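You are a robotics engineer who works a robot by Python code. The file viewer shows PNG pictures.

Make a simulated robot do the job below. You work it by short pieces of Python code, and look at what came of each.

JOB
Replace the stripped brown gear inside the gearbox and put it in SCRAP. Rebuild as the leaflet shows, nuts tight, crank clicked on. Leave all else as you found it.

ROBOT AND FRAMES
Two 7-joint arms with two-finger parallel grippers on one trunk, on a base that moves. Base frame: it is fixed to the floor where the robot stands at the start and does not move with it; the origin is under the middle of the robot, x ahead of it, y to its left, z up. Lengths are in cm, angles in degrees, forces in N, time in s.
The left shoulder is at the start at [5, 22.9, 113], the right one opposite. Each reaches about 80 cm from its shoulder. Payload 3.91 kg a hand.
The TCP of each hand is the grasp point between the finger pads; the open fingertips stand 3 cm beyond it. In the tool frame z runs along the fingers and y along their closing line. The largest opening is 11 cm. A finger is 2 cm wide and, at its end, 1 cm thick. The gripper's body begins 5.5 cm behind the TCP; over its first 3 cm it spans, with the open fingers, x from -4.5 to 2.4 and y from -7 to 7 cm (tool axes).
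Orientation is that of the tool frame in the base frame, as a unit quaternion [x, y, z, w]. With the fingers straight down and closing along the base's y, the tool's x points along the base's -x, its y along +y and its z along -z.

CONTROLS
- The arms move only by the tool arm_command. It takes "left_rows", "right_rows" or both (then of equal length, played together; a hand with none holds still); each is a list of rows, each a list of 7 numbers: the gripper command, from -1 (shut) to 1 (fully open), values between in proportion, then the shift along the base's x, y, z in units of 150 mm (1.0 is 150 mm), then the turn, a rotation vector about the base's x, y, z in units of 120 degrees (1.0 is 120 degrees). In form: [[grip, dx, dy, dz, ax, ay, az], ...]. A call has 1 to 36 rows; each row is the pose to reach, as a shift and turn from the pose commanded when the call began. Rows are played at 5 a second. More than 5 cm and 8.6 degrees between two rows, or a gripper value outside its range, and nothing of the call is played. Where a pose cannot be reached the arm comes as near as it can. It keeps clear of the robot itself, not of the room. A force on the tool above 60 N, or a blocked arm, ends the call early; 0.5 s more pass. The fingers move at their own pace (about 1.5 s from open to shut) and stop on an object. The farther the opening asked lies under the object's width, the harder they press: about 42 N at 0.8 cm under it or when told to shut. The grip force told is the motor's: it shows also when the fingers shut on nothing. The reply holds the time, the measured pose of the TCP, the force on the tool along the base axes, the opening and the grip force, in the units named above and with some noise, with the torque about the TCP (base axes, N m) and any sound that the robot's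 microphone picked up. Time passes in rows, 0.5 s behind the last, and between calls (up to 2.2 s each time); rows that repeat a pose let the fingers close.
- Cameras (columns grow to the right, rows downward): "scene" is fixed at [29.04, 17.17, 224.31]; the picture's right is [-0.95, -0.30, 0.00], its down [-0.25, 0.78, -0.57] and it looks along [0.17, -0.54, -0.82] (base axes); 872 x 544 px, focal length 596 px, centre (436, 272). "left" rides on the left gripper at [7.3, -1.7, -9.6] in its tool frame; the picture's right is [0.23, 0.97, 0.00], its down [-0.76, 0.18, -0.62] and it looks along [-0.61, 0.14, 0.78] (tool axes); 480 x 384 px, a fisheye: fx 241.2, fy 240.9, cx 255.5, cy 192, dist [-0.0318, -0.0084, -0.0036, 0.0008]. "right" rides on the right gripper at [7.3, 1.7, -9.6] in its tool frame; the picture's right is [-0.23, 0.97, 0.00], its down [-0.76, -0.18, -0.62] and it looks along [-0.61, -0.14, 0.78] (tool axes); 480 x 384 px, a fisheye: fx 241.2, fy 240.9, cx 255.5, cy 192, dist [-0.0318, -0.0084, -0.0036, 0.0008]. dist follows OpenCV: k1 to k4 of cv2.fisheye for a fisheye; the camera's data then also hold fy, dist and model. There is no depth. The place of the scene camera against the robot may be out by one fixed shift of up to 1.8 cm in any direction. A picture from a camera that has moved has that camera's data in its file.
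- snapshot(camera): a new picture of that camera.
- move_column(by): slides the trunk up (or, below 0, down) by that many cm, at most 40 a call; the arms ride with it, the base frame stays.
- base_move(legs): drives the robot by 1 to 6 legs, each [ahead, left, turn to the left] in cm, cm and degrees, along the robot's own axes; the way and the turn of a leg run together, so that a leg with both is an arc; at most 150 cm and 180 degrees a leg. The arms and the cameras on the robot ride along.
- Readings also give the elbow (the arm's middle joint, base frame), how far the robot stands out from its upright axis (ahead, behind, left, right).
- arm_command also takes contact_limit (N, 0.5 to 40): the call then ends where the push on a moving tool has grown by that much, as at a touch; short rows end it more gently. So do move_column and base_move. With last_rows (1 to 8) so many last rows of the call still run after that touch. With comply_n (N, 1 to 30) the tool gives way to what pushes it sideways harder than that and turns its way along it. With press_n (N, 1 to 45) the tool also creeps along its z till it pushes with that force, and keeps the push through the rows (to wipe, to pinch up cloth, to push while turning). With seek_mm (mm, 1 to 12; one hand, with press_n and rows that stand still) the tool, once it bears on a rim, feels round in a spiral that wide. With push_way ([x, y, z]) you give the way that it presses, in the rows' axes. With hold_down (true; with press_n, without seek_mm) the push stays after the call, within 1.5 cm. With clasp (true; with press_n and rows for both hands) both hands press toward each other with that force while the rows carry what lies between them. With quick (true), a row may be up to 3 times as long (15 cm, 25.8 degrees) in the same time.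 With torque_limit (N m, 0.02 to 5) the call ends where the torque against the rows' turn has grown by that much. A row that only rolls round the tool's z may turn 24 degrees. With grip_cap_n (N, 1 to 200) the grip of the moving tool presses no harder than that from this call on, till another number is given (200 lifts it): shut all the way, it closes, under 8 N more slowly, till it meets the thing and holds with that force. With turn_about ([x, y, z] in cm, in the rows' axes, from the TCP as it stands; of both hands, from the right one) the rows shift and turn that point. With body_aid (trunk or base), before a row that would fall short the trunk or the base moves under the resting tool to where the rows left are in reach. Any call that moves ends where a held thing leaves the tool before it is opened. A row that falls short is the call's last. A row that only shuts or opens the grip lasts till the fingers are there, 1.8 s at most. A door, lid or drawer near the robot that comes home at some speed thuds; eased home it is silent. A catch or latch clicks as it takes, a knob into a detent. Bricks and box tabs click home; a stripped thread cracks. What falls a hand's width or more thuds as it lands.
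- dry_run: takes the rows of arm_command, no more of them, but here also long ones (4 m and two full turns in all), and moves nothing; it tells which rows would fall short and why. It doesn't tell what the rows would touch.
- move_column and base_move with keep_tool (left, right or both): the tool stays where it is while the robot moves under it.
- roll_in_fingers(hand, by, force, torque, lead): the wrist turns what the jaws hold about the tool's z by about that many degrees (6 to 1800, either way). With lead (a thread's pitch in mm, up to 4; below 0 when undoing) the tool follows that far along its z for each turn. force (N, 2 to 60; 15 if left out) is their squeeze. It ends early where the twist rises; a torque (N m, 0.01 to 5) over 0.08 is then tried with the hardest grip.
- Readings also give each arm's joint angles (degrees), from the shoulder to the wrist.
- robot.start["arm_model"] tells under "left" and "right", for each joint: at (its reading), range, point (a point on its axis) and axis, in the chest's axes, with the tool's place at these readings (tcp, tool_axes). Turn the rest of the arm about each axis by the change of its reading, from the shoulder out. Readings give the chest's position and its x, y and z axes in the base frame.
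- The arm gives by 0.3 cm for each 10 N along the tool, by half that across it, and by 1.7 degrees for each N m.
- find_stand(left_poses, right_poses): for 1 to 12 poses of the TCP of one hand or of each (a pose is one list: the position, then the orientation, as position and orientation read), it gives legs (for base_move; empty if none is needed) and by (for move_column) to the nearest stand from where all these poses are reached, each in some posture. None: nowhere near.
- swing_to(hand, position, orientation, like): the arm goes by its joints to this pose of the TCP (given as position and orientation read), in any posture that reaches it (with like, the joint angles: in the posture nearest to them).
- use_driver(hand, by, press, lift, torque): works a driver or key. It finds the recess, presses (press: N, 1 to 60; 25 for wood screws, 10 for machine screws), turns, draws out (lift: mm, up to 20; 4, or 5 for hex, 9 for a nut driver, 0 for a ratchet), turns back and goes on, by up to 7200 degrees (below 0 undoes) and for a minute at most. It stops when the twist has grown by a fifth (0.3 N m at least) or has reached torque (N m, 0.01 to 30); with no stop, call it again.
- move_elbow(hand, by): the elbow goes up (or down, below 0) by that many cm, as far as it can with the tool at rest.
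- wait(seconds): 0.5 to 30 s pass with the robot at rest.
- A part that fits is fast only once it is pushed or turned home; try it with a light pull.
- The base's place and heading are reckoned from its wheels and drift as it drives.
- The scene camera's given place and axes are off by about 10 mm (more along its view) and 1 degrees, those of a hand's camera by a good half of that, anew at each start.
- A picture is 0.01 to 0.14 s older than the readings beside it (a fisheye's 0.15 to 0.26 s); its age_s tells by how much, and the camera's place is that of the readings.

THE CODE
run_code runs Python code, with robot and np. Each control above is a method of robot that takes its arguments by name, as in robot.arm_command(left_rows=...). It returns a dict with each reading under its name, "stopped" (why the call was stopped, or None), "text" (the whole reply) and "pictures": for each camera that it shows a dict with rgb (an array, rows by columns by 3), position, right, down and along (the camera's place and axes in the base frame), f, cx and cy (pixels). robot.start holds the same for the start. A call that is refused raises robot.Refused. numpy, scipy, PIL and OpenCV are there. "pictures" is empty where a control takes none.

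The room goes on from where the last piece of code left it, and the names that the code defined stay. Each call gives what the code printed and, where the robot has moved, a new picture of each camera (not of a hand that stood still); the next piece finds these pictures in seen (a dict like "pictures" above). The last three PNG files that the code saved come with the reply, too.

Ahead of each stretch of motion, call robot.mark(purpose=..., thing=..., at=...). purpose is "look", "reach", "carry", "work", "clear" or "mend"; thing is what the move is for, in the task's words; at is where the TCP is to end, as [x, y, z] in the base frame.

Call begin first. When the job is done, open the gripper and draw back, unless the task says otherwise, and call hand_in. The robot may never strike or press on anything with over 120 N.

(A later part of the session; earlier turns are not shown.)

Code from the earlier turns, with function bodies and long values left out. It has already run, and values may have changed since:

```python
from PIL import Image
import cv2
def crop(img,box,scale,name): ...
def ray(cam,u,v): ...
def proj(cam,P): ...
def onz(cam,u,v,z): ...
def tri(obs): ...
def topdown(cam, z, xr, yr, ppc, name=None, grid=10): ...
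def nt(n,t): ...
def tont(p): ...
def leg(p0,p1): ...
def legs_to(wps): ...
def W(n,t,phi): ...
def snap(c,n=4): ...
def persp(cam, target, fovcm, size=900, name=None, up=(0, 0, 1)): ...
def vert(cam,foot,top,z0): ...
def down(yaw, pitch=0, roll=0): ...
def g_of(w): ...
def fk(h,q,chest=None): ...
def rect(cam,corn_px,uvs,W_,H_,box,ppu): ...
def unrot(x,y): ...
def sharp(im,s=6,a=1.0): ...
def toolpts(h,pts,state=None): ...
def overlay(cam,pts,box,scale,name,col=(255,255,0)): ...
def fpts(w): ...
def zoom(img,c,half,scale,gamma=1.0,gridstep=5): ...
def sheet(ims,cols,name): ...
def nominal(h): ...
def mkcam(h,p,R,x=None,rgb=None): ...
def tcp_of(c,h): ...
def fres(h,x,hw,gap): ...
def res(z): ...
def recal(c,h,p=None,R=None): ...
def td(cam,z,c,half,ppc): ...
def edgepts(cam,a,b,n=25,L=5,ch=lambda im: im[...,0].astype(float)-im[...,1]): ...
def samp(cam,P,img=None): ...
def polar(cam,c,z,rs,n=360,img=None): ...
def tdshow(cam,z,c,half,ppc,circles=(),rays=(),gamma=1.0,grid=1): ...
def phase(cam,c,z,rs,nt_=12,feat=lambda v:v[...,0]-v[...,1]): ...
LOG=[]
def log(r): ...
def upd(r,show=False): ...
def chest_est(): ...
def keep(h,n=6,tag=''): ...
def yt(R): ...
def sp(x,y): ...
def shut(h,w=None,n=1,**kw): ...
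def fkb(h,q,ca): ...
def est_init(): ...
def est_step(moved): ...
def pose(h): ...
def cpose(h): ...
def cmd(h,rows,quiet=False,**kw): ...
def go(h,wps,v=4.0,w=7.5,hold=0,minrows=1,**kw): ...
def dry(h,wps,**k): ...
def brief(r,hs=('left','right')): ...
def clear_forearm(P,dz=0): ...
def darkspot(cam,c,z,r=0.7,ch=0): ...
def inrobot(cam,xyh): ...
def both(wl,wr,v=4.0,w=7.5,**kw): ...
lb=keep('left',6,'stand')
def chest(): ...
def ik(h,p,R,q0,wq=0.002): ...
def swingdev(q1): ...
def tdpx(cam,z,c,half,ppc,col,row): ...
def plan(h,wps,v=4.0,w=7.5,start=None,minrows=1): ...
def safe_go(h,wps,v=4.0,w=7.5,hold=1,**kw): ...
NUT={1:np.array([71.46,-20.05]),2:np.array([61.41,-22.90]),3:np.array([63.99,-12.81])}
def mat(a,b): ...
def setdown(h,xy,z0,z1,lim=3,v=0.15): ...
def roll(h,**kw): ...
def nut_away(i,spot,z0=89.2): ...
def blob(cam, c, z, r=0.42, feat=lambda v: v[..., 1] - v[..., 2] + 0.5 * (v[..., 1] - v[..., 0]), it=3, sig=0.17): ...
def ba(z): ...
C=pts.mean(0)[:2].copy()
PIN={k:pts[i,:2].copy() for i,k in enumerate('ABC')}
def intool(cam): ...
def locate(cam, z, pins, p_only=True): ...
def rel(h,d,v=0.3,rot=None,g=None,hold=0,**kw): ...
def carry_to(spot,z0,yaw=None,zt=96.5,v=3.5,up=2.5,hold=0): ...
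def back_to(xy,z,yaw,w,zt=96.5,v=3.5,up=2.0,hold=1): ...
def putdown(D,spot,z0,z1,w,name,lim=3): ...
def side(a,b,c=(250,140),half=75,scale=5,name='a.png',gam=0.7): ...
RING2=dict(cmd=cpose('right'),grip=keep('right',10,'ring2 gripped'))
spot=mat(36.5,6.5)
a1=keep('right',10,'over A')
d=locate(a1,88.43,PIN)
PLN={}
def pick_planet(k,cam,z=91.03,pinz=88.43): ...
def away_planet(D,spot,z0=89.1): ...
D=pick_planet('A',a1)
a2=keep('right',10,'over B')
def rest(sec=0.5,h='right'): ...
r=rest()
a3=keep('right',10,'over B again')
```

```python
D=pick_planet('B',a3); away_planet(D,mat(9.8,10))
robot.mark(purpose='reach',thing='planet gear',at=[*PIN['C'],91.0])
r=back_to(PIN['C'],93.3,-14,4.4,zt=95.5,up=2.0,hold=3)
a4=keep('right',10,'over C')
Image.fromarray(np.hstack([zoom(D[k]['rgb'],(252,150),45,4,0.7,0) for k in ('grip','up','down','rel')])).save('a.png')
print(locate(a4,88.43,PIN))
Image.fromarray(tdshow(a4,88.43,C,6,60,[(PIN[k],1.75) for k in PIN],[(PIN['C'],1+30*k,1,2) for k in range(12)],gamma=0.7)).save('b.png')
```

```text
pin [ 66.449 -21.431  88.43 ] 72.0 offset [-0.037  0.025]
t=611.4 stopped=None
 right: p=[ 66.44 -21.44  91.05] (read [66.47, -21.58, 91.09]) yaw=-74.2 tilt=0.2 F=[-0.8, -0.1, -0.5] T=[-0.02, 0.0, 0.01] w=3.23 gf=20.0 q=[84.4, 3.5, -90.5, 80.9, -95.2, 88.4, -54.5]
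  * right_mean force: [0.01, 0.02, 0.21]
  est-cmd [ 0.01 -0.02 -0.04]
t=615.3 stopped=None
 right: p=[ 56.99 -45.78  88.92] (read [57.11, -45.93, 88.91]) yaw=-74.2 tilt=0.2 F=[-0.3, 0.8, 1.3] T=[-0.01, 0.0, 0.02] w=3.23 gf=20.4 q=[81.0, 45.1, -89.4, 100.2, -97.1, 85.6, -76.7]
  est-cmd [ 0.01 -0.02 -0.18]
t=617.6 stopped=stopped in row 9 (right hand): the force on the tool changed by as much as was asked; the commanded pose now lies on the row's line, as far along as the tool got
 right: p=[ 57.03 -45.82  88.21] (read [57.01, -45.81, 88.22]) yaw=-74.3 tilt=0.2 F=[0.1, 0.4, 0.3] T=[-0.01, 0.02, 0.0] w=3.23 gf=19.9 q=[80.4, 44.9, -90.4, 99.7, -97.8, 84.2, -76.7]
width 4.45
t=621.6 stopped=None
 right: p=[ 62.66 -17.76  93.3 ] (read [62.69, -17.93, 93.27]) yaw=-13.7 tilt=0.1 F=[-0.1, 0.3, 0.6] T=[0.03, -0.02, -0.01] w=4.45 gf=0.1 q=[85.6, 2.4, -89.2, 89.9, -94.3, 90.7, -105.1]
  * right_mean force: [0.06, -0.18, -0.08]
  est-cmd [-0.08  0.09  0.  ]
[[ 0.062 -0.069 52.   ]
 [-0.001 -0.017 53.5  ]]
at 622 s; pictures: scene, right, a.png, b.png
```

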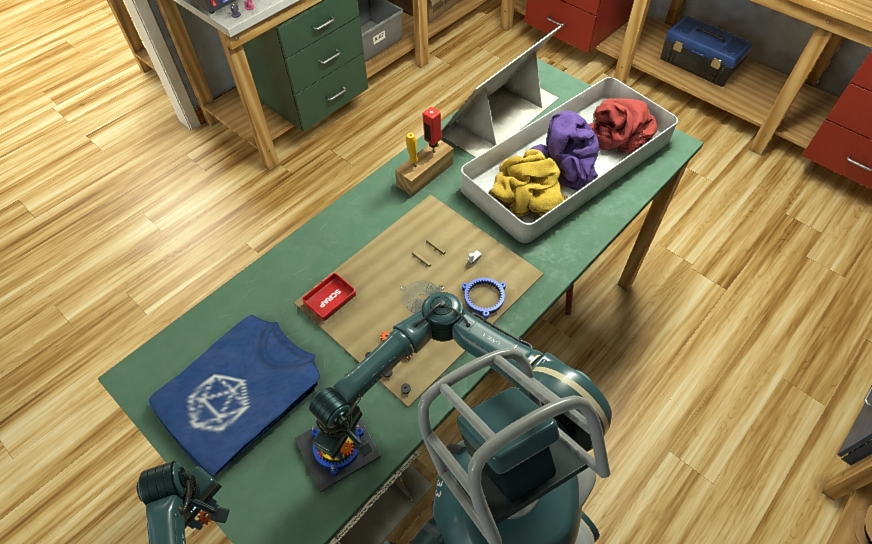

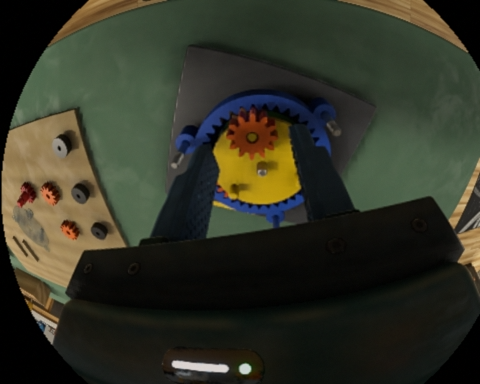

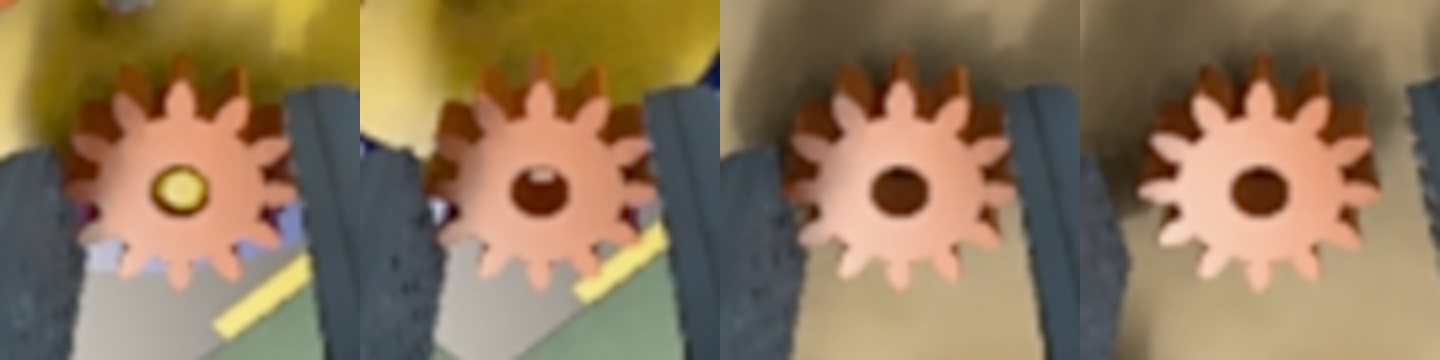

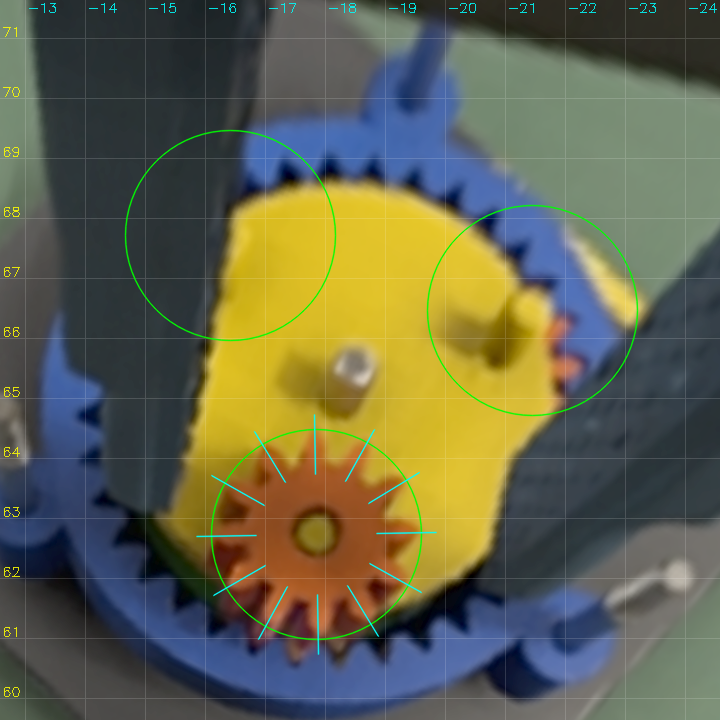

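```python
D=pick_planet('C',a4); away_planet(D,mat(9.8,3.2))
robot.mark(purpose='reach',thing='yellow carrier',at=[*C,90.1])
r=back_to(C,93.3,-134,8.8,zt=96,up=2.0,hold=3)
y1=keep('right',10,'over carrier')
Image.fromarray(np.hstack([zoom(D[k]['rgb'],(252,150),45,4,0.7,0) for k in ('grip','up','down','rel')])).save('a.png')
Image.fromarray(np.hstack([tdshow(y1,87.43,C,7,55,[(C,3.85),(C,0.3)],gamma=0.7),tdshow(y1,86.97,C,7,55,[(C,5.4),(C,4.8)]+[(NUT[i],0.3) for i in NUT],gamma=0.7)])).save('b.png')
```

```text
pin [ 62.74  -17.833  88.43 ] 53.5 offset [ 0.076 -0.071]
t=624.3 stopped=None
 right: p=[ 62.82 -17.87  91.01] (read [62.87, -17.96, 91.05]) yaw=-13.7 tilt=0.0 F=[-0.3, 0.4, -0.6] T=[-0.01, 0.02, -0.03] w=3.24 gf=20.1 q=[83.6, 2.4, -91.1, 89.2, -96.4, 88.6, -105.6]
  * right_mean force: [0.12, 0.17, 0.31]
  est-cmd [ 0.    0.05 -0.01]
t=628.3 stopped=None
 right: p=[ 50.92 -42.57  89.07] (read [50.93, -42.68, 89.07]) yaw=-13.6 tilt=0.0 F=[0.5, -1.0, -0.8] T=[0.03, -0.01, -0.02] w=3.24 gf=20.3 q=[80.2, 51.9, -91.2, 116.6, -99.4, 84.8, -127.4]
  est-cmd [-0.07 -0.03 -0.03]
t=630.6 stopped=stopped in row 9 (right hand): the force on the tool changed by as much as was asked; the commanded pose now lies on the row's line, as far along as the tool got
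 right: p=[ 50.94 -42.45  88.13] (read [51.03, -42.41, 88.15]) yaw=-13.7 tilt=0.1 F=[-0.2, -0.3, 0.5] T=[0.0, -0.01, -0.01] w=3.24 gf=20.0 q=[79.2, 51.5, -91.8, 116.2, -100.6, 83.9, -127.2]
width 4.4
t=636.2 stopped=None
 right: p=[ 65.61 -18.59  93.28] (read [65.58, -18.57, 93.25]) yaw=-133.8 tilt=0.2 F=[-0.6, -0.1, 0.2] T=[-0.02, -0.02, -0.01] w=8.77 gf=0.1 q=[83.3, 0.3, -87.4, 81.9, -97.0, 91.8, 8.9]
  * right_mean force: [-0.15, 0.43, -0.03]
  est-cmd [-0.03 -0.02 -0.02]
at 636 s; pictures: scene, right, a.png, b.png
```

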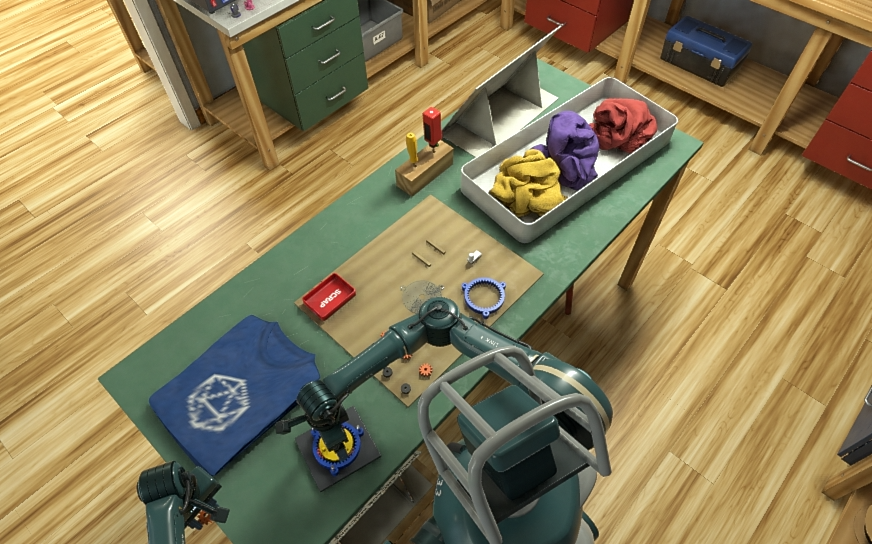

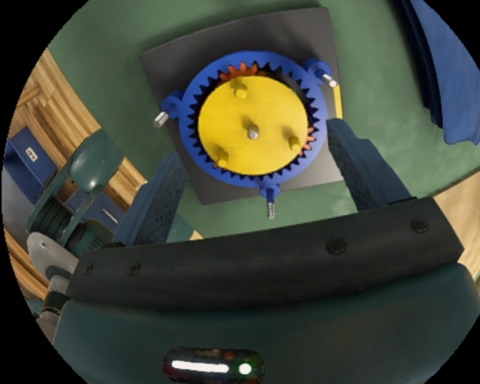

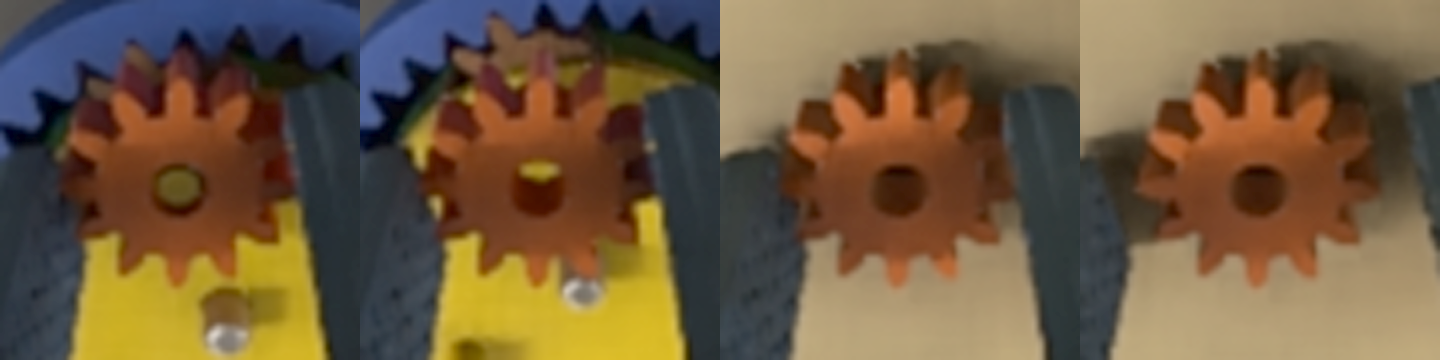

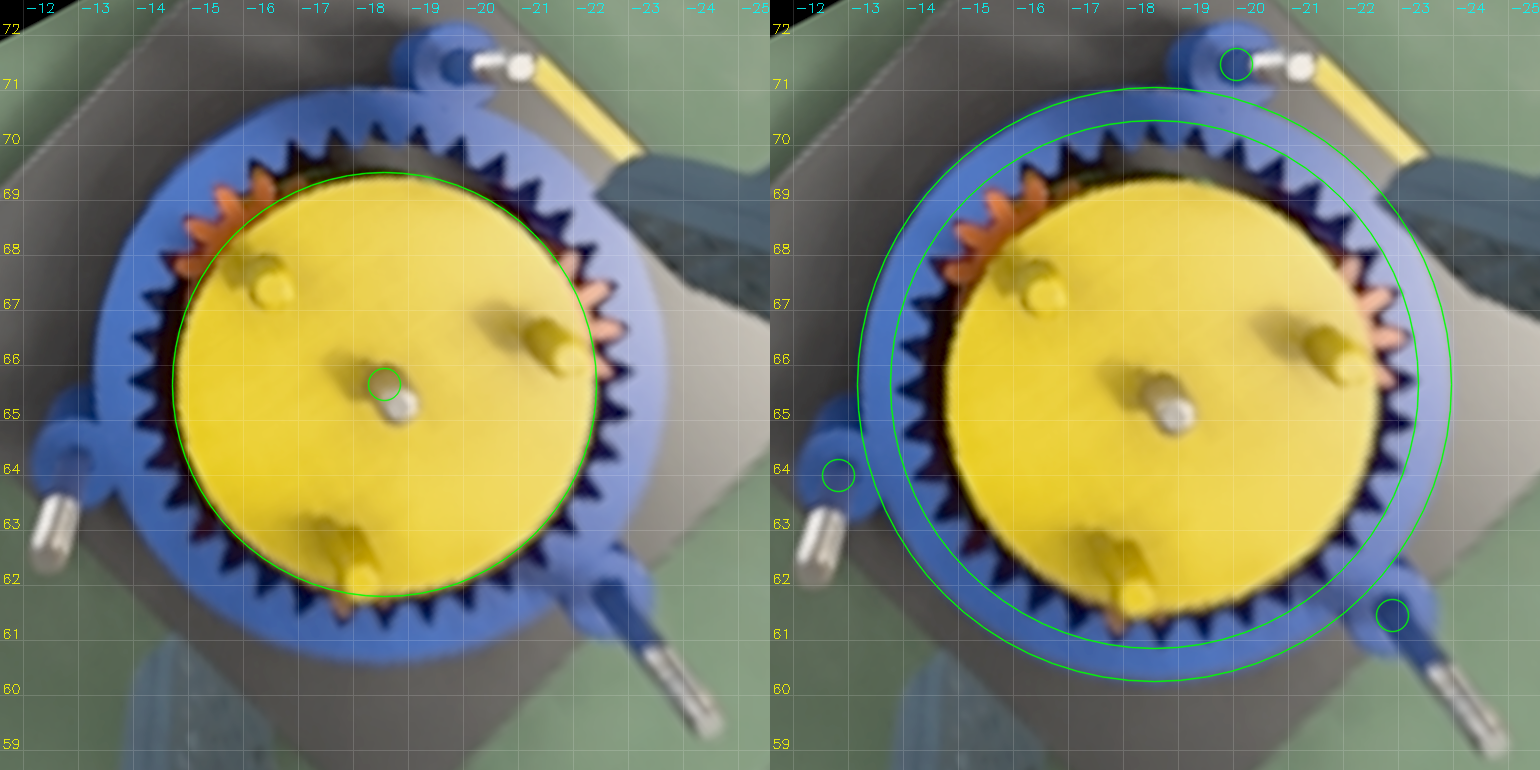

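```python
def circlefit(cam,c,z,r0,dr=0.3,feat=lambda v:v[...,0]+v[...,1]-2*v[...,2],sign=-1,angs=None):
    rs=np.arange(r0-dr,r0+dr,0.01); v,a=polar(cam,c,z,rs,180); f=feat(v); g=sign*np.gradient(cv2.GaussianBlur(f,(1,0),sigmaX=0.01,sigmaY=3),axis=0)
    rr=rs[g.argmax(0)]; wt=g.max(0); ok=wt>0.35*np.percentile(wt,75)
    if angs is not None: ok&=angs(np.degrees(a))
    A_=np.c_[np.ones(180),np.cos(a),np.sin(a)]
    for _ in range(6):
        k=np.linalg.lstsq(A_[ok],rr[ok],rcond=None)[0]; e=rr-A_@k; ok&=np.abs(e)<max(2.5*e[ok].std(),0.015)
    return np.array(c[:2])+k[1:],k[0],int(ok.sum()),float(e[ok].std())
cf=circlefit(y1,C,87.4,3.8); print(cf)
e=cf[0]-y1['p'][:2]
robot.mark(purpose='reach',thing='yellow carrier',at=[*C,90.1])
r=rel('right',[*e,-2.3],v=1.2,g=g_of(8.3),quiet=True)
r=rel('right',[0,0,90.06-pose('right')[0][2]],v=0.2,contact_limit=3,hold=1)
r=shut('right',None,2,grip_cap_n=22)
CAR=dict(cmd=cpose('right'),grip=keep('right',10,'carrier gripped')); print(circlefit(CAR['grip'],C,87.4,3.8))
assert 7.3<r['right_width']<7.8
spot=mat(23.5,4.5)
robot.mark(purpose='carry',thing='yellow carrier',at=[*spot,88.8])
r=rel('right',[0,0,2.7],v=0.4,contact_limit=5,hold=2)
CAR['up']=keep('right',10,'carrier lifted'); CAR['upcmd']=cpose('right')
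side(CAR['grip'],CAR['up'],half=105,scale=3.5)
```

```text
(array([ 65.602, -18.605]), np.float64(3.82231923266336), 153, 0.021691091191619674)
t=638.7 stopped=None
 right: p=[ 65.64 -18.72  90.09] (read [65.77, -18.79, 90.07]) yaw=-134.1 tilt=0.2 F=[0.0, 0.6, 0.0] T=[-0.03, 0.01, 0.01] w=8.28 gf=0.0 q=[80.5, 0.4, -89.8, 81.1, -99.5, 88.8, 8.7]
  est-cmd [ 0.01 -0.13  0.04]
t=639.7 stopped=None
 right: p=[ 65.64 -18.72  90.09] (read [65.74, -18.75, 90.07]) yaw=-134.1 tilt=0.2 F=[-0.5, 1.1, -0.1] T=[0.0, 0.02, 0.01] w=7.51 gf=19.2 q=[80.5, 0.4, -89.8, 81.1, -99.5, 88.8, 8.7]
  * right_mean force: [-0.3, 0.19, -0.41]
  est-cmd [ 0.01 -0.13  0.04]
(array([ 65.68 , -18.693]), np.float64(3.8329592616348713), 157, 0.0254760873018832)
t=642.1 stopped=None
 right: p=[ 65.57 -18.6   92.75] (read [65.6, -18.78, 92.76]) yaw=-134.0 tilt=0.2 F=[-0.3, -0.7, -0.1] T=[0.01, 0.0, 0.04] w=7.51 gf=18.8 q=[82.9, 0.4, -87.9, 82.0, -97.4, 91.2, 9.2]
  * right_mean force: [0.08, -0.06, -0.33]
  est-cmd [-0.06 -0.02 -0.  ]
at 642 s; pictures: scene, right, a.png
```

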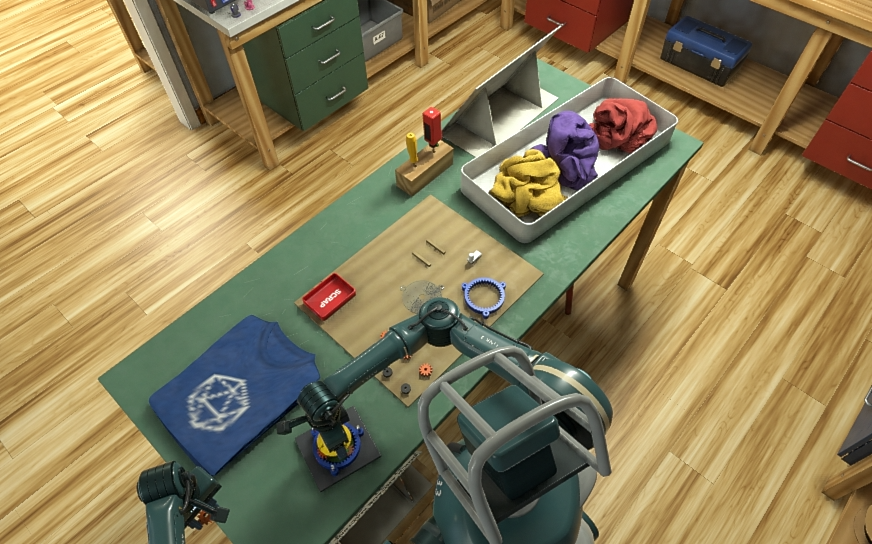

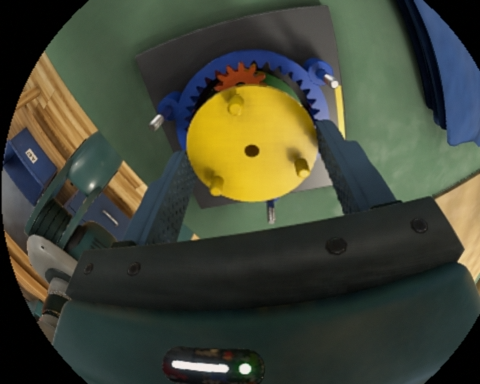

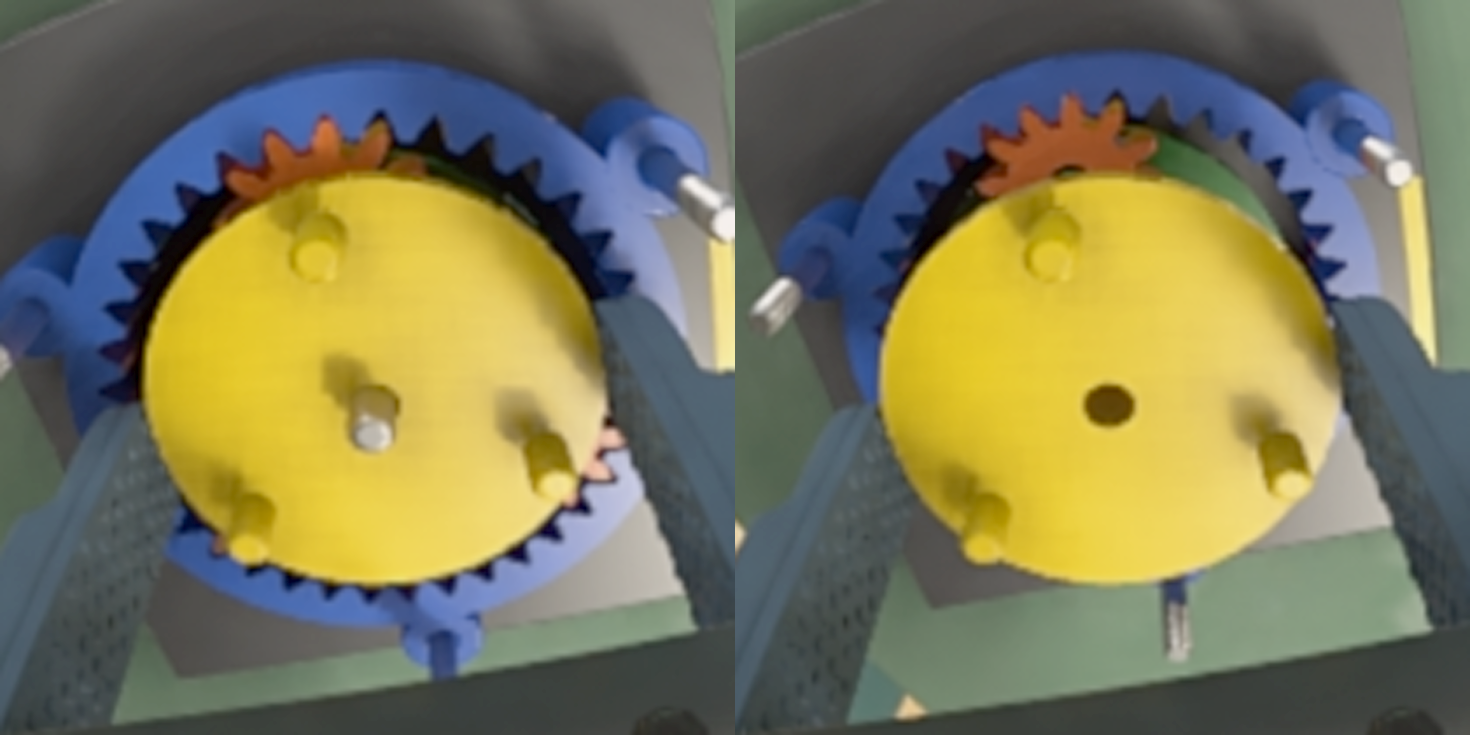

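```python
r=carry_to(spot,89.8,zt=97,up=3.0,v=3.2)
putdown(CAR,spot,89.8,88.2,8.8,'yellow carrier')
side(CAR['down'],CAR['rel'],half=90,scale=3)
u=np.array([np.cos(np.radians(166)),np.sin(np.radians(166))])
robot.mark(purpose='reach',thing='brown gear',at=[*(C+1.8*u),89.3])
r=back_to(C+1.8*u,94.0,-194,5.5,zt=96,up=2.2,hold=3)
b1=keep('right',12,'over lower stage')
Image.fromarray(tdshow(b1,86.85,C,6.2,85,[(PIN[k],1.75) for k in PIN]+[(C,4.25)],gamma=0.65)).save('b.png')
```

```text
t=645.9 stopped=None
 right: p=[ 45.64 -55.37  89.85] (read [45.73, -55.56, 89.9]) yaw=-134.0 tilt=0.1 F=[-0.1, 0.5, 0.9] T=[0.02, 0.03, 0.0] w=7.51 gf=18.5 q=[74.1, 70.8, -83.2, 111.4, -98.0, 84.2, -31.5]
  est-cmd [-0.01 -0.14  0.05]
t=648.3 stopped=stopped in row 10 (right hand): the force on the tool changed by as much as was asked; the commanded pose now lies on the row's line, as far along as the tool got
 right: p=[ 45.68 -55.35  88.96] (read [45.74, -55.34, 88.97]) yaw=-134.1 tilt=0.1 F=[0.5, 0.3, 0.0] T=[0.04, 0.02, 0.02] w=7.51 gf=18.6 q=[73.1, 70.4, -83.6, 110.9, -98.8, 83.2, -31.4]
width 8.81
t=652.6 stopped=None
 right: p=[ 63.81 -18.    93.93] (read [63.94, -18.06, 93.9]) yaw=166.0 tilt=0.4 F=[0.3, 0.3, -0.4] T=[-0.02, -0.01, 0.01] w=5.51 gf=0.2 q=[80.7, 1.1, -83.9, 86.7, -99.7, 95.7, 72.4]
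  * right_mean force: [0.47, 0.22, -0.19]
  est-cmd [-0.08  0.13 -0.07]
at 653 s; pictures: scene, right, a.png, b.png
```

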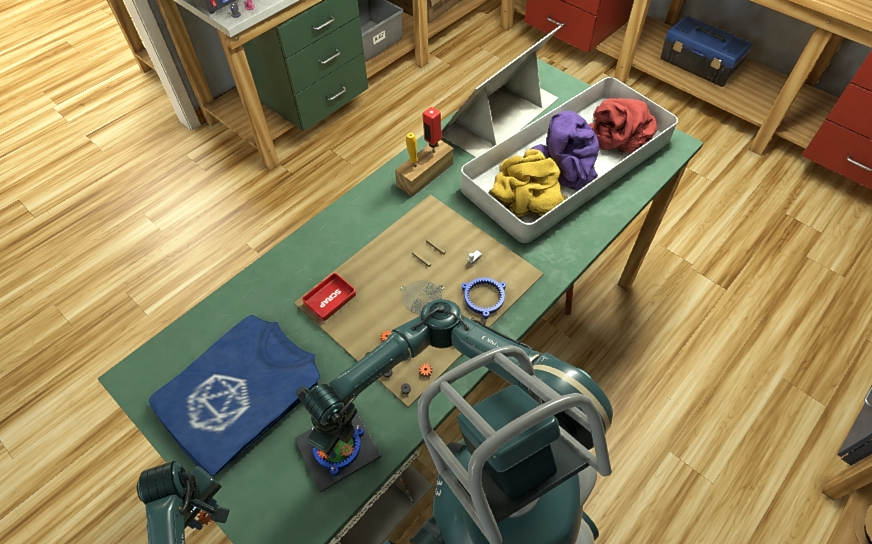

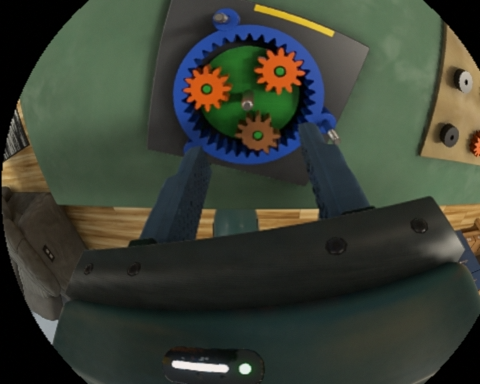

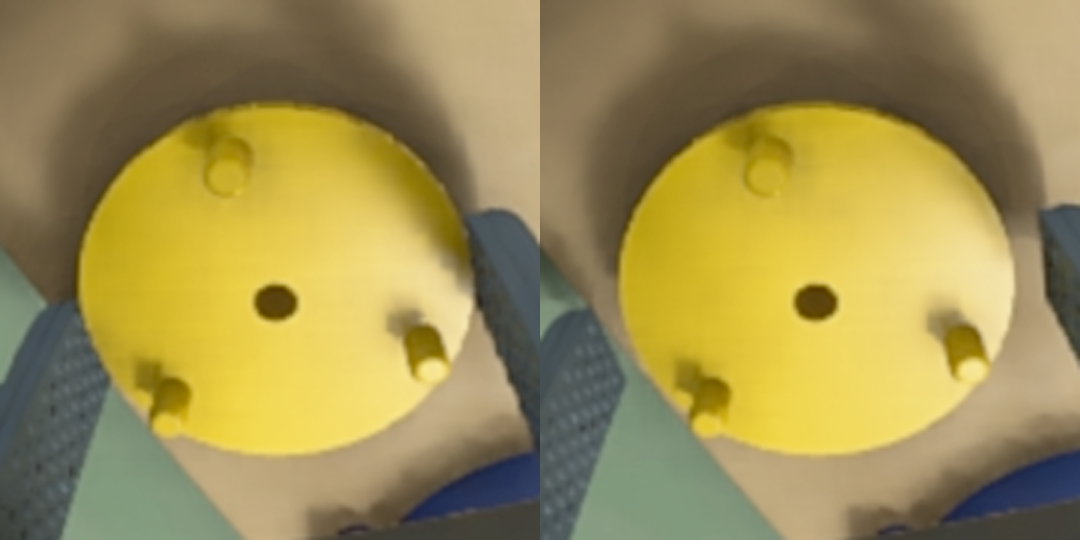

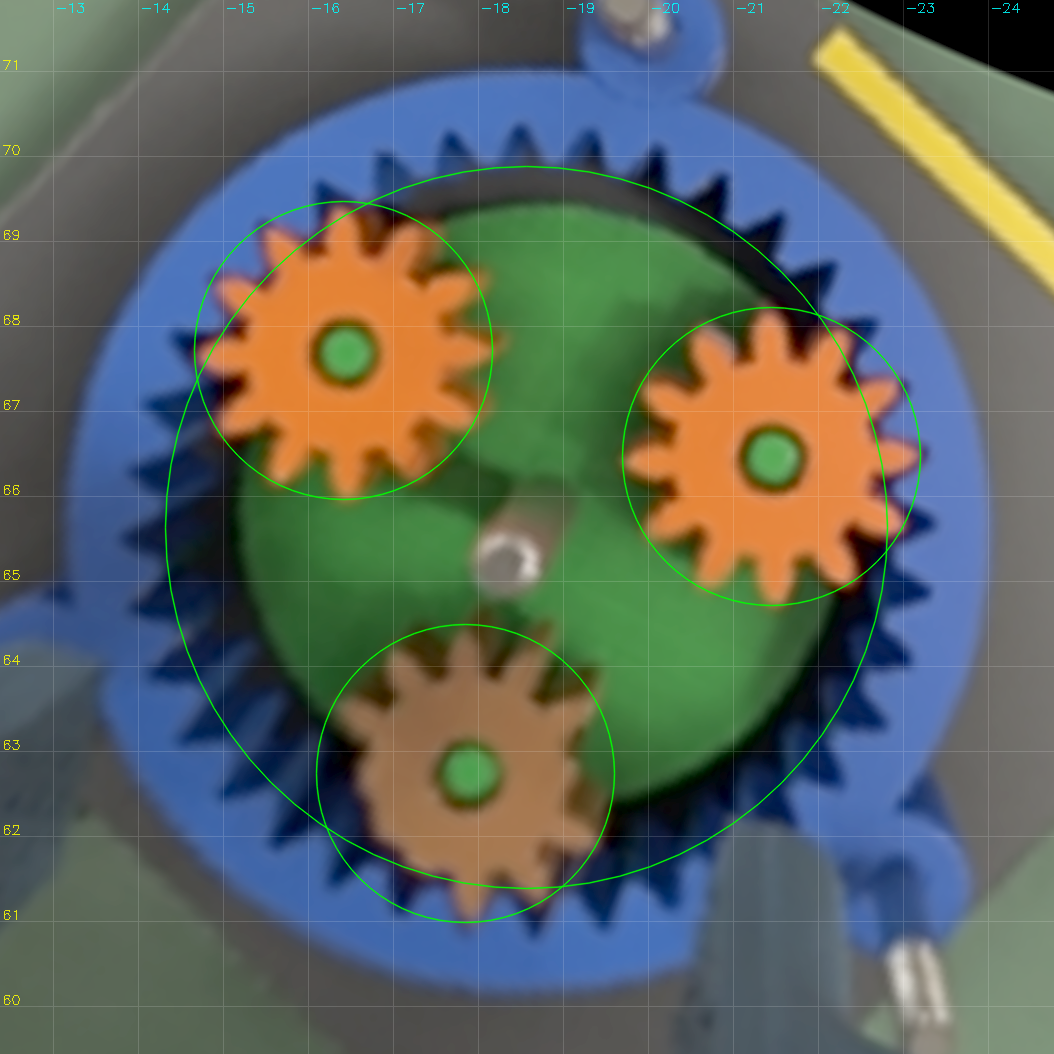

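```python
green=lambda v:2*v[...,1]-v[...,0]-v[...,2]
def lowpins(cam,P=None):
    out={}
    for k,p_ in (P or PIN).items():
        uv=proj(cam,[*p_,86.85])
        if 20<uv[0]<460 and 8<uv[1]<230:
            Q,con=blob(cam,p_,86.85,feat=green)
            if np.isfinite(Q).all(): out[k]=np.r_[Q[:2],con]
    return out
lp1=lowpins(b1); print(lp1,[phase(b1,lp1[k],86.85,[1.4,1.5,1.6],feat=lambda v:v[...,0]) for k in lp1])
cen=np.mean([v[:2] for v in lp1.values()],0); print(cen,[(np.linalg.norm(v[:2]-cen),np.degrees(np.arctan2(*(v[:2]-cen)[::-1]))) for v in lp1.values()])
tv=np.array([np.cos(np.radians(76)),np.sin(np.radians(76))])
off=-1.12*u+0.21*tv
e=lp1['C'][:2]+off-b1['p'][:2]; print(e)
robot.mark(purpose='reach',thing='brown gear',at=[*(PIN['C']+off),89.1])
r=rel('right',[*e,-3.55],v=1.2,g=g_of(3.35),hold=3)
b2=keep('right',10,'brown pre'); lp2=lowpins(b2); print(lp2, lp2['C'][:2]+off-b2['p'][:2])
def footprint(im,cam,z,c,half,ppc,w,th=1.05):
    for sy in (-1,1):
        q=np.array([cam['p']+cam['R'].apply([x,sy*y,3]) for x,y in ((1,w/2),(1,w/2+th),(-1,w/2+th),(-1,w/2))])
        cv2.polylines(im,[np.array([[(c[1]+half-p[1])*ppc,(c[0]+half-p[0])*ppc] for p in q]).round().astype(np.int32)],True,(255,255,0),1,cv2.LINE_AA)
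    return im
sh=np.mean([lp2[k][:2]-lp1[k][:2] for k in lp2 if lp2[k][2]>40],0); print('shift',sh)
fake=dict(p=b2['p']-[*sh,0],R=b2['R'])
Image.fromarray(np.hstack([footprint(tdshow(b1,86.85,PIN['C'],4.5,75,gamma=0.65),fake,86.85,PIN['C'],4.5,75,3.35),tdshow(b2,86.85,PIN['C'],4.5,75,gamma=0.65)])).save('a.png')
```

```text
{'A': array([ 67.687, -16.454, 165.   ]), 'B': array([ 66.458, -21.465, 156.   ]), 'C': array([ 62.756, -17.913, 123.   ])} [(np.float64(1.1341755806615978), np.float64(38.92872080393877)), (np.float64(1.2134200202496508), np.float64(46.028766947750846)), (np.float64(1.2863189526216285), np.float64(12.26754273056506))]
[ 65.633 -18.611] [(np.float64(2.977711416491888), np.float64(46.41041982621755)), (np.float64(2.9709968038958703), np.float64(-73.88213144530957)), (np.float64(2.961197828911198), np.float64(166.3768238002862))]
[0.08  0.022]
t=654.6 stopped=None
 right: p=[ 63.94 -18.02  90.47] (read [64.0, -18.11, 90.39]) yaw=166.1 tilt=0.2 F=[-0.4, 0.1, -0.1] T=[-0.02, 0.0, 0.0] w=3.39 gf=0.1 q=[77.7, 1.2, -86.6, 85.5, -102.4, 92.3, 71.4]
  * right_mean force: [-0.18, -0.02, -0.14]
  est-cmd [-0.03  0.09  0.02]
{'A': array([ 67.689, -16.458, 159.   ]), 'B': array([ 66.462, -21.447, 161.   ]), 'C': array([ 62.756, -17.909,  99.25 ])} [-0.05   0.048]
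shift [0.002 0.006]
at 655 s; pictures: scene, right, a.png
```

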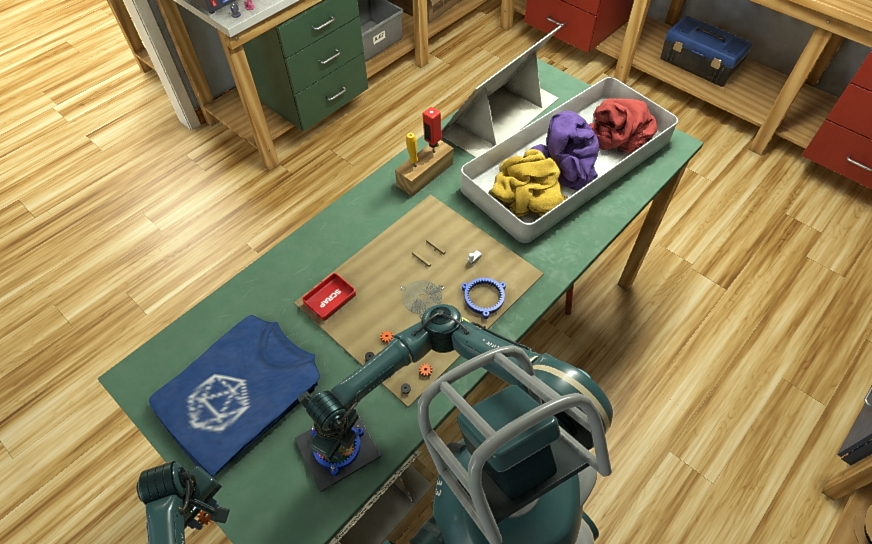

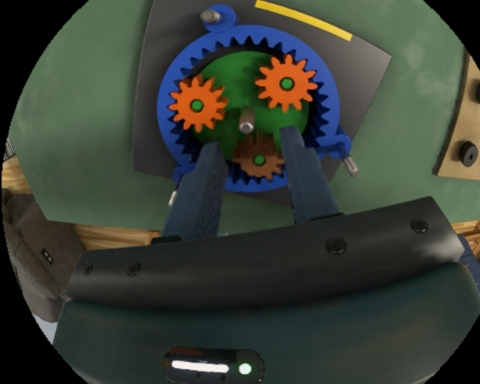

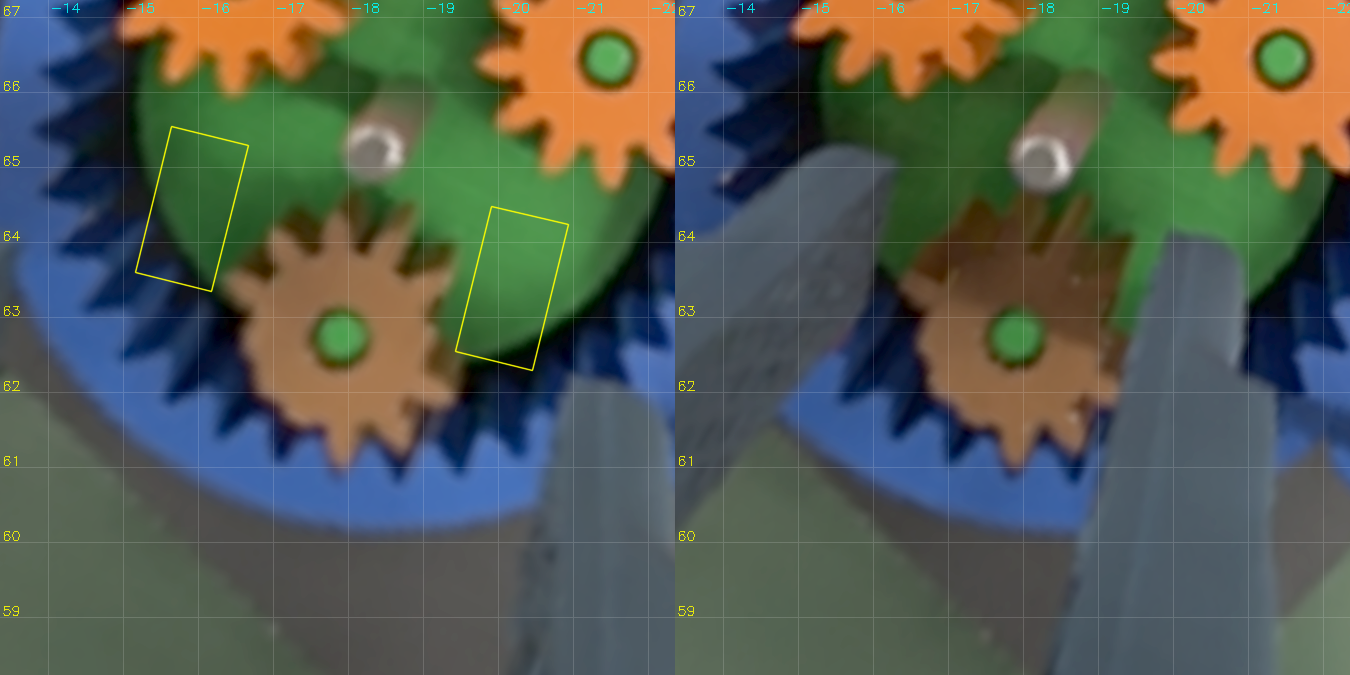

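```python
r=rel('right',[-0.08,0.055,-1.3],v=0.25,contact_limit=3,hold=1); assert not r['stopped']
r=shut('right',None,3,grip_cap_n=15)
b3=keep('right',8,'brown gripped'); print(lowpins(b3))
assert 2.5<r['right_width']<3.3
robot.mark(purpose='carry',thing='brown gear',at=[*nt(96,14),90])
r=rel('right',[0,0,1.6],v=0.35,contact_limit=5,hold=2)
b4=keep('right',8,'brown lifted'); print(lowpins(b4))
side(b3,b4,c=(250,130),half=70,scale=5)
```

```text
t=656.4 stopped=None
 right: p=[ 63.89 -17.99  89.21] (read [63.92, -18.13, 89.18]) yaw=166.1 tilt=0.2 F=[-1.3, -0.3, 0.3] T=[-0.02, 0.0, 0.02] w=3.39 gf=0.1 q=[76.6, 1.2, -87.6, 85.2, -103.5, 91.1, 71.3]
  est-cmd [-0.    0.07  0.06]
t=657.8 stopped=None
 right: p=[ 63.86 -17.97  89.21] (read [63.92, -18.13, 89.19]) yaw=166.1 tilt=0.2 F=[-0.6, 0.3, 0.8] T=[0.0, 0.0, 0.01] w=2.83 gf=11.7 q=[76.6, 1.2, -87.6, 85.2, -103.4, 91.1, 71.3]
  * right_mean force: [0.07, 0.1, 0.62]
  est-cmd [-0.03  0.09  0.06]
{'A': array([ 67.658, -16.413, 162.   ]), 'B': array([ 66.472, -21.42 , 156.   ]), 'C': array([ 62.724, -17.902,  92.   ])}
t=659.8 stopped=None
 right: p=[ 63.9  -17.97  90.72] (read [63.93, -18.0, 90.67]) yaw=166.0 tilt=0.2 F=[-0.2, -0.1, 0.2] T=[0.01, 0.02, -0.01] w=2.83 gf=12.2 q=[77.9, 1.2, -86.4, 85.7, -102.2, 92.5, 71.6]
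  * right_mean force: [0.29, 0.21, -0.09]
  est-cmd [ 0.01  0.09 -0.03]
{'A': array([ 67.689, -16.421, 165.   ]), 'B': array([ 66.515, -21.427, 157.   ]), 'C': array([ 63.491, -17.989,  16.   ])}
at 660 s; pictures: scene, right, a.png
```

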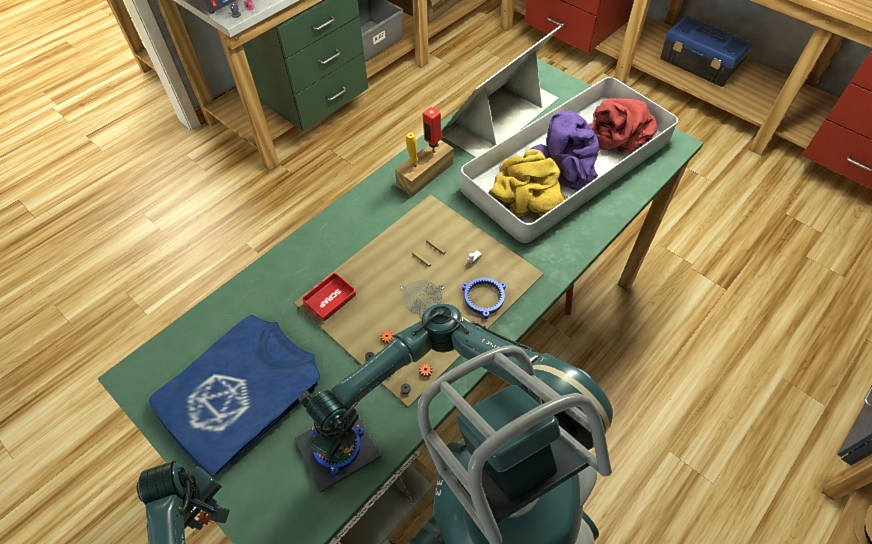

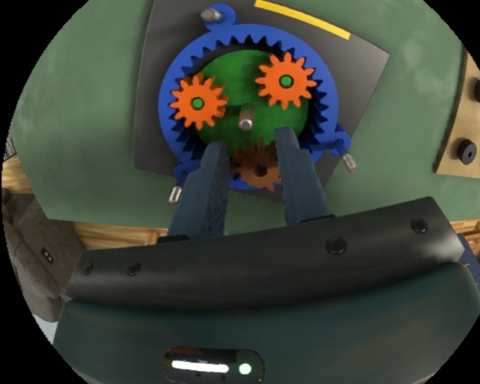

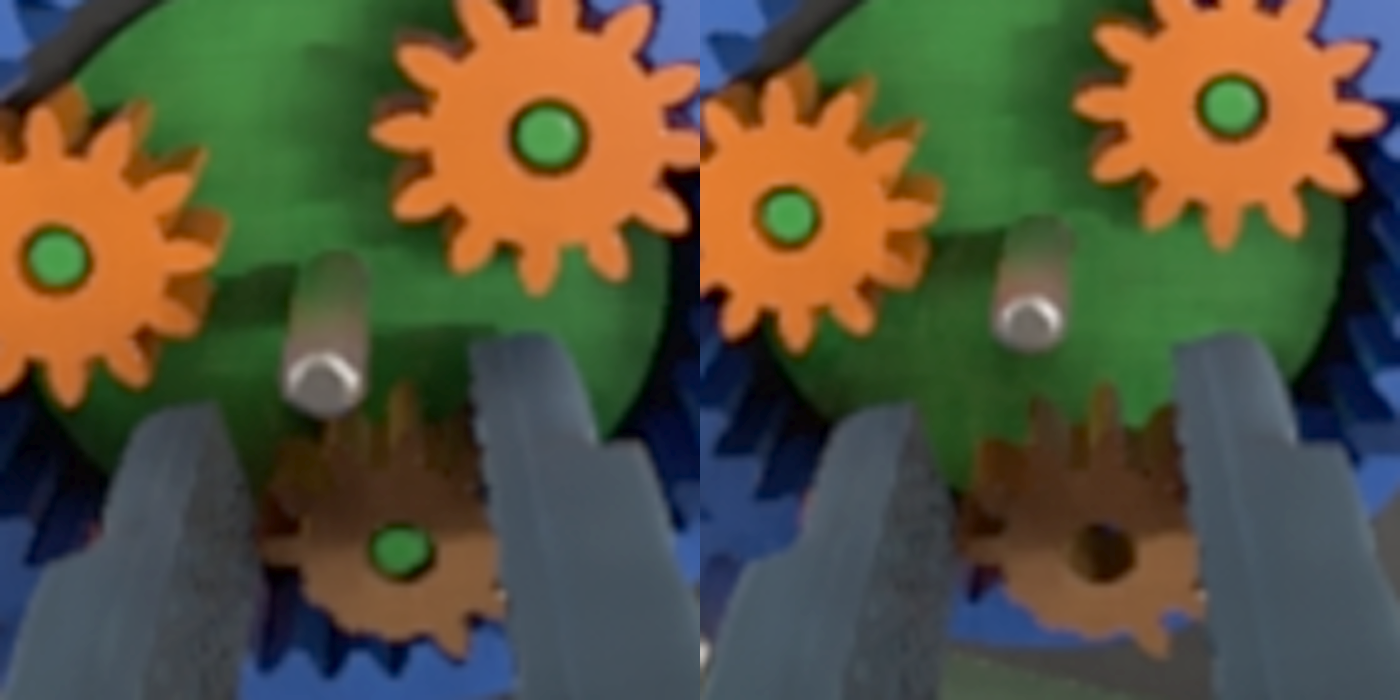

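```python
cs=[onz(lb,u_,v_,87.2) for u_,v_ in [(33,154),(75,168),(78,198),(38,187)]]; print(cs,np.mean(cs,0))
SC=mat(6.5,36.5); print(SC)
robot.mark(purpose='carry',thing='brown gear',at=[*SC,89.7])
p,R=cpose('right'); Rs=down(158,-35)
wps=[(p+[0,0,3.5],None,None),([66,-24,96.5],None,None),([77,-46,97],down(159,-28),None),([SC[0]+0.5,SC[1],94],Rs,None)]
dry('right',wps+[([SC[0]+1,SC[1],89.3],None,None)],v=3.3)
r=safe_go('right',wps,v=3.3,hold=2); print(r['right_elbow'])
q1=keep('right',8,'over scrap')
Image.fromarray(tdshow(q1,85.0,SC,10,40,[(SC,0.3)],gamma=0.8,grid=2)).save('a.png')
```

```text
[array([ 74.51 , -57.744,  87.2  ]), array([ 80.489, -46.577,  87.2  ]), array([ 86.803, -50.592,  87.2  ]), array([ 81.913, -62.893,  87.2  ])] [ 80.929 -54.452  87.2  ]
[ 81.882 -55.391]
every row is in reach
t=663.5 stopped=None
 right: p=[ 82.33 -55.3   94.07] (read [82.28, -55.43, 94.01]) yaw=157.9 tilt=35.0 F=[-0.6, -0.6, 0.7] T=[0.03, -0.01, 0.01] w=2.83 gf=12.5 q=[81.1, 16.4, -81.0, 43.7, -116.3, 56.5, 27.7]
  * right_mean force: [0.25, 0.14, -0.41]
  est-cmd [-0.05  0.09  0.07]
[42.36, -49.38, 111.08]
at 664 s; pictures: scene, right, a.png
```

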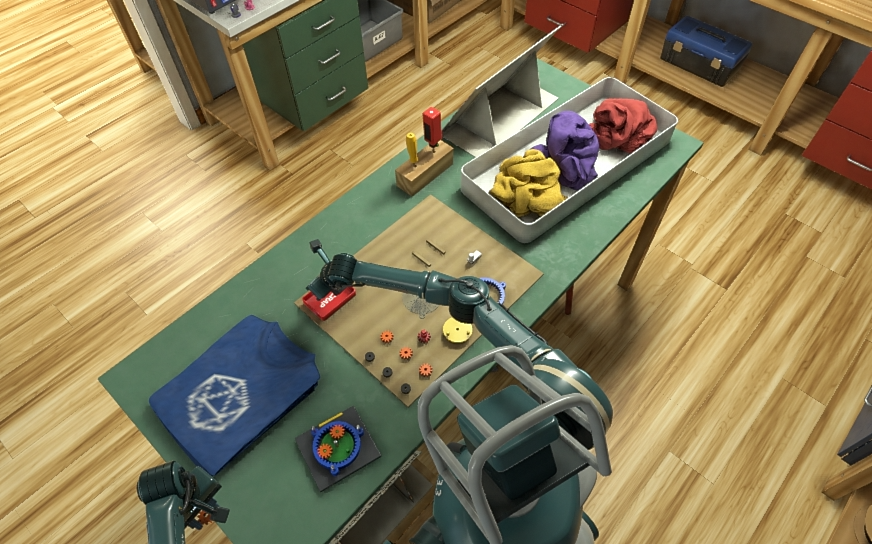

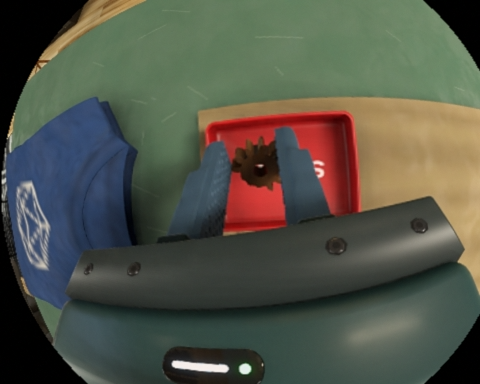

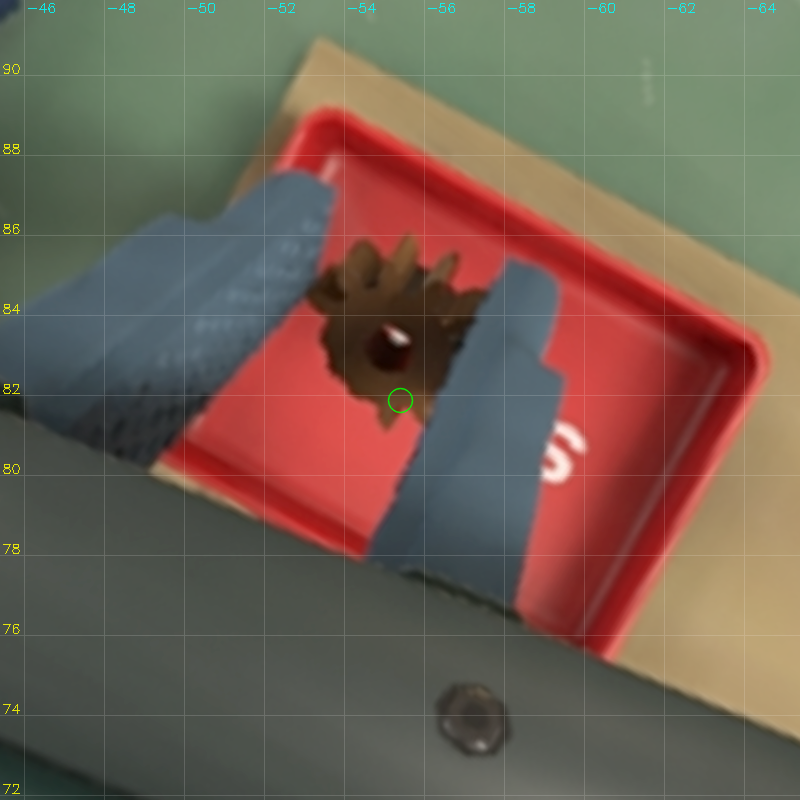

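```python
robot.mark(purpose='carry',thing='brown gear',at=[81.5,-56.4,89.4])
r=safe_go('right',[([81.5,-56.4,90.2],None,None)],v=1.5,hold=0)
r=go('right',[([81.5,-56.4,88.9],None,None)],v=0.2,contact_limit=2)
robot.mark(purpose='clear',thing='brown gear',at=[70,-50,97])
r=shut('right',4.6,2)
r=safe_go('right',[([80.8,-56.1,94],None,None)],v=2,hold=2)
q2=keep('right',6,'scrap done')
Image.fromarray(tdshow(q2,85.5,SC,8,40,gamma=0.8,grid=0)).save('a.png')
```

```text
t=665.0 stopped=None
 right: p=[ 81.55 -56.24  90.18] (read [81.5, -56.45, 90.1]) yaw=157.9 tilt=35.1 F=[0.6, -0.5, -1.3] T=[0.01, 0.0, -0.01] w=2.83 gf=12.2 q=[77.5, 17.3, -81.6, 43.0, -117.1, 52.3, 27.3]
  est-cmd [ 0.05  0.16 -0.02]
t=666.8 stopped=stopped in row 7 (right hand): the force on the tool changed by as much as was asked; the commanded pose now lies on the row's line, as far along as the tool got
 right: p=[ 81.48 -56.31  89.34] (read [81.51, -56.48, 89.43]) yaw=157.9 tilt=35.0 F=[0.5, 0.7, 1.2] T=[0.0, -0.01, -0.01] w=2.83 gf=12.6 q=[76.8, 17.0, -81.7, 42.2, -117.2, 51.5, 27.1]
t=667.5 stopped=None
 right: p=[ 81.45 -56.36  89.36] (read [81.51, -56.47, 89.42]) yaw=157.9 tilt=35.0 F=[0.6, -0.1, 0.9] T=[0.0, 0.01, 0.02] w=4.62 gf=0.0 q=[76.8, 17.1, -81.7, 42.3, -117.2, 51.5, 27.1]
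  * right_mean force: [0.17, -0.26, 0.06]
  est-cmd [-0.03 -0.05  0.01]
t=668.8 stopped=None
 right: p=[ 80.84 -56.07  94.  ] (read [80.96, -56.14, 94.01]) yaw=157.9 tilt=35.0 F=[-0.8, -0.3, -0.3] T=[0.03, 0.0, -0.01] w=4.62 gf=0.1 q=[80.6, 20.6, -81.2, 49.7, -117.0, 57.2, 29.7]
  * right_mean force: [-0.07, 0.37, -0.08]
  est-cmd [ 0.04  0.03 -0.  ]
at 669 s; pictures: scene, right, a.png
```

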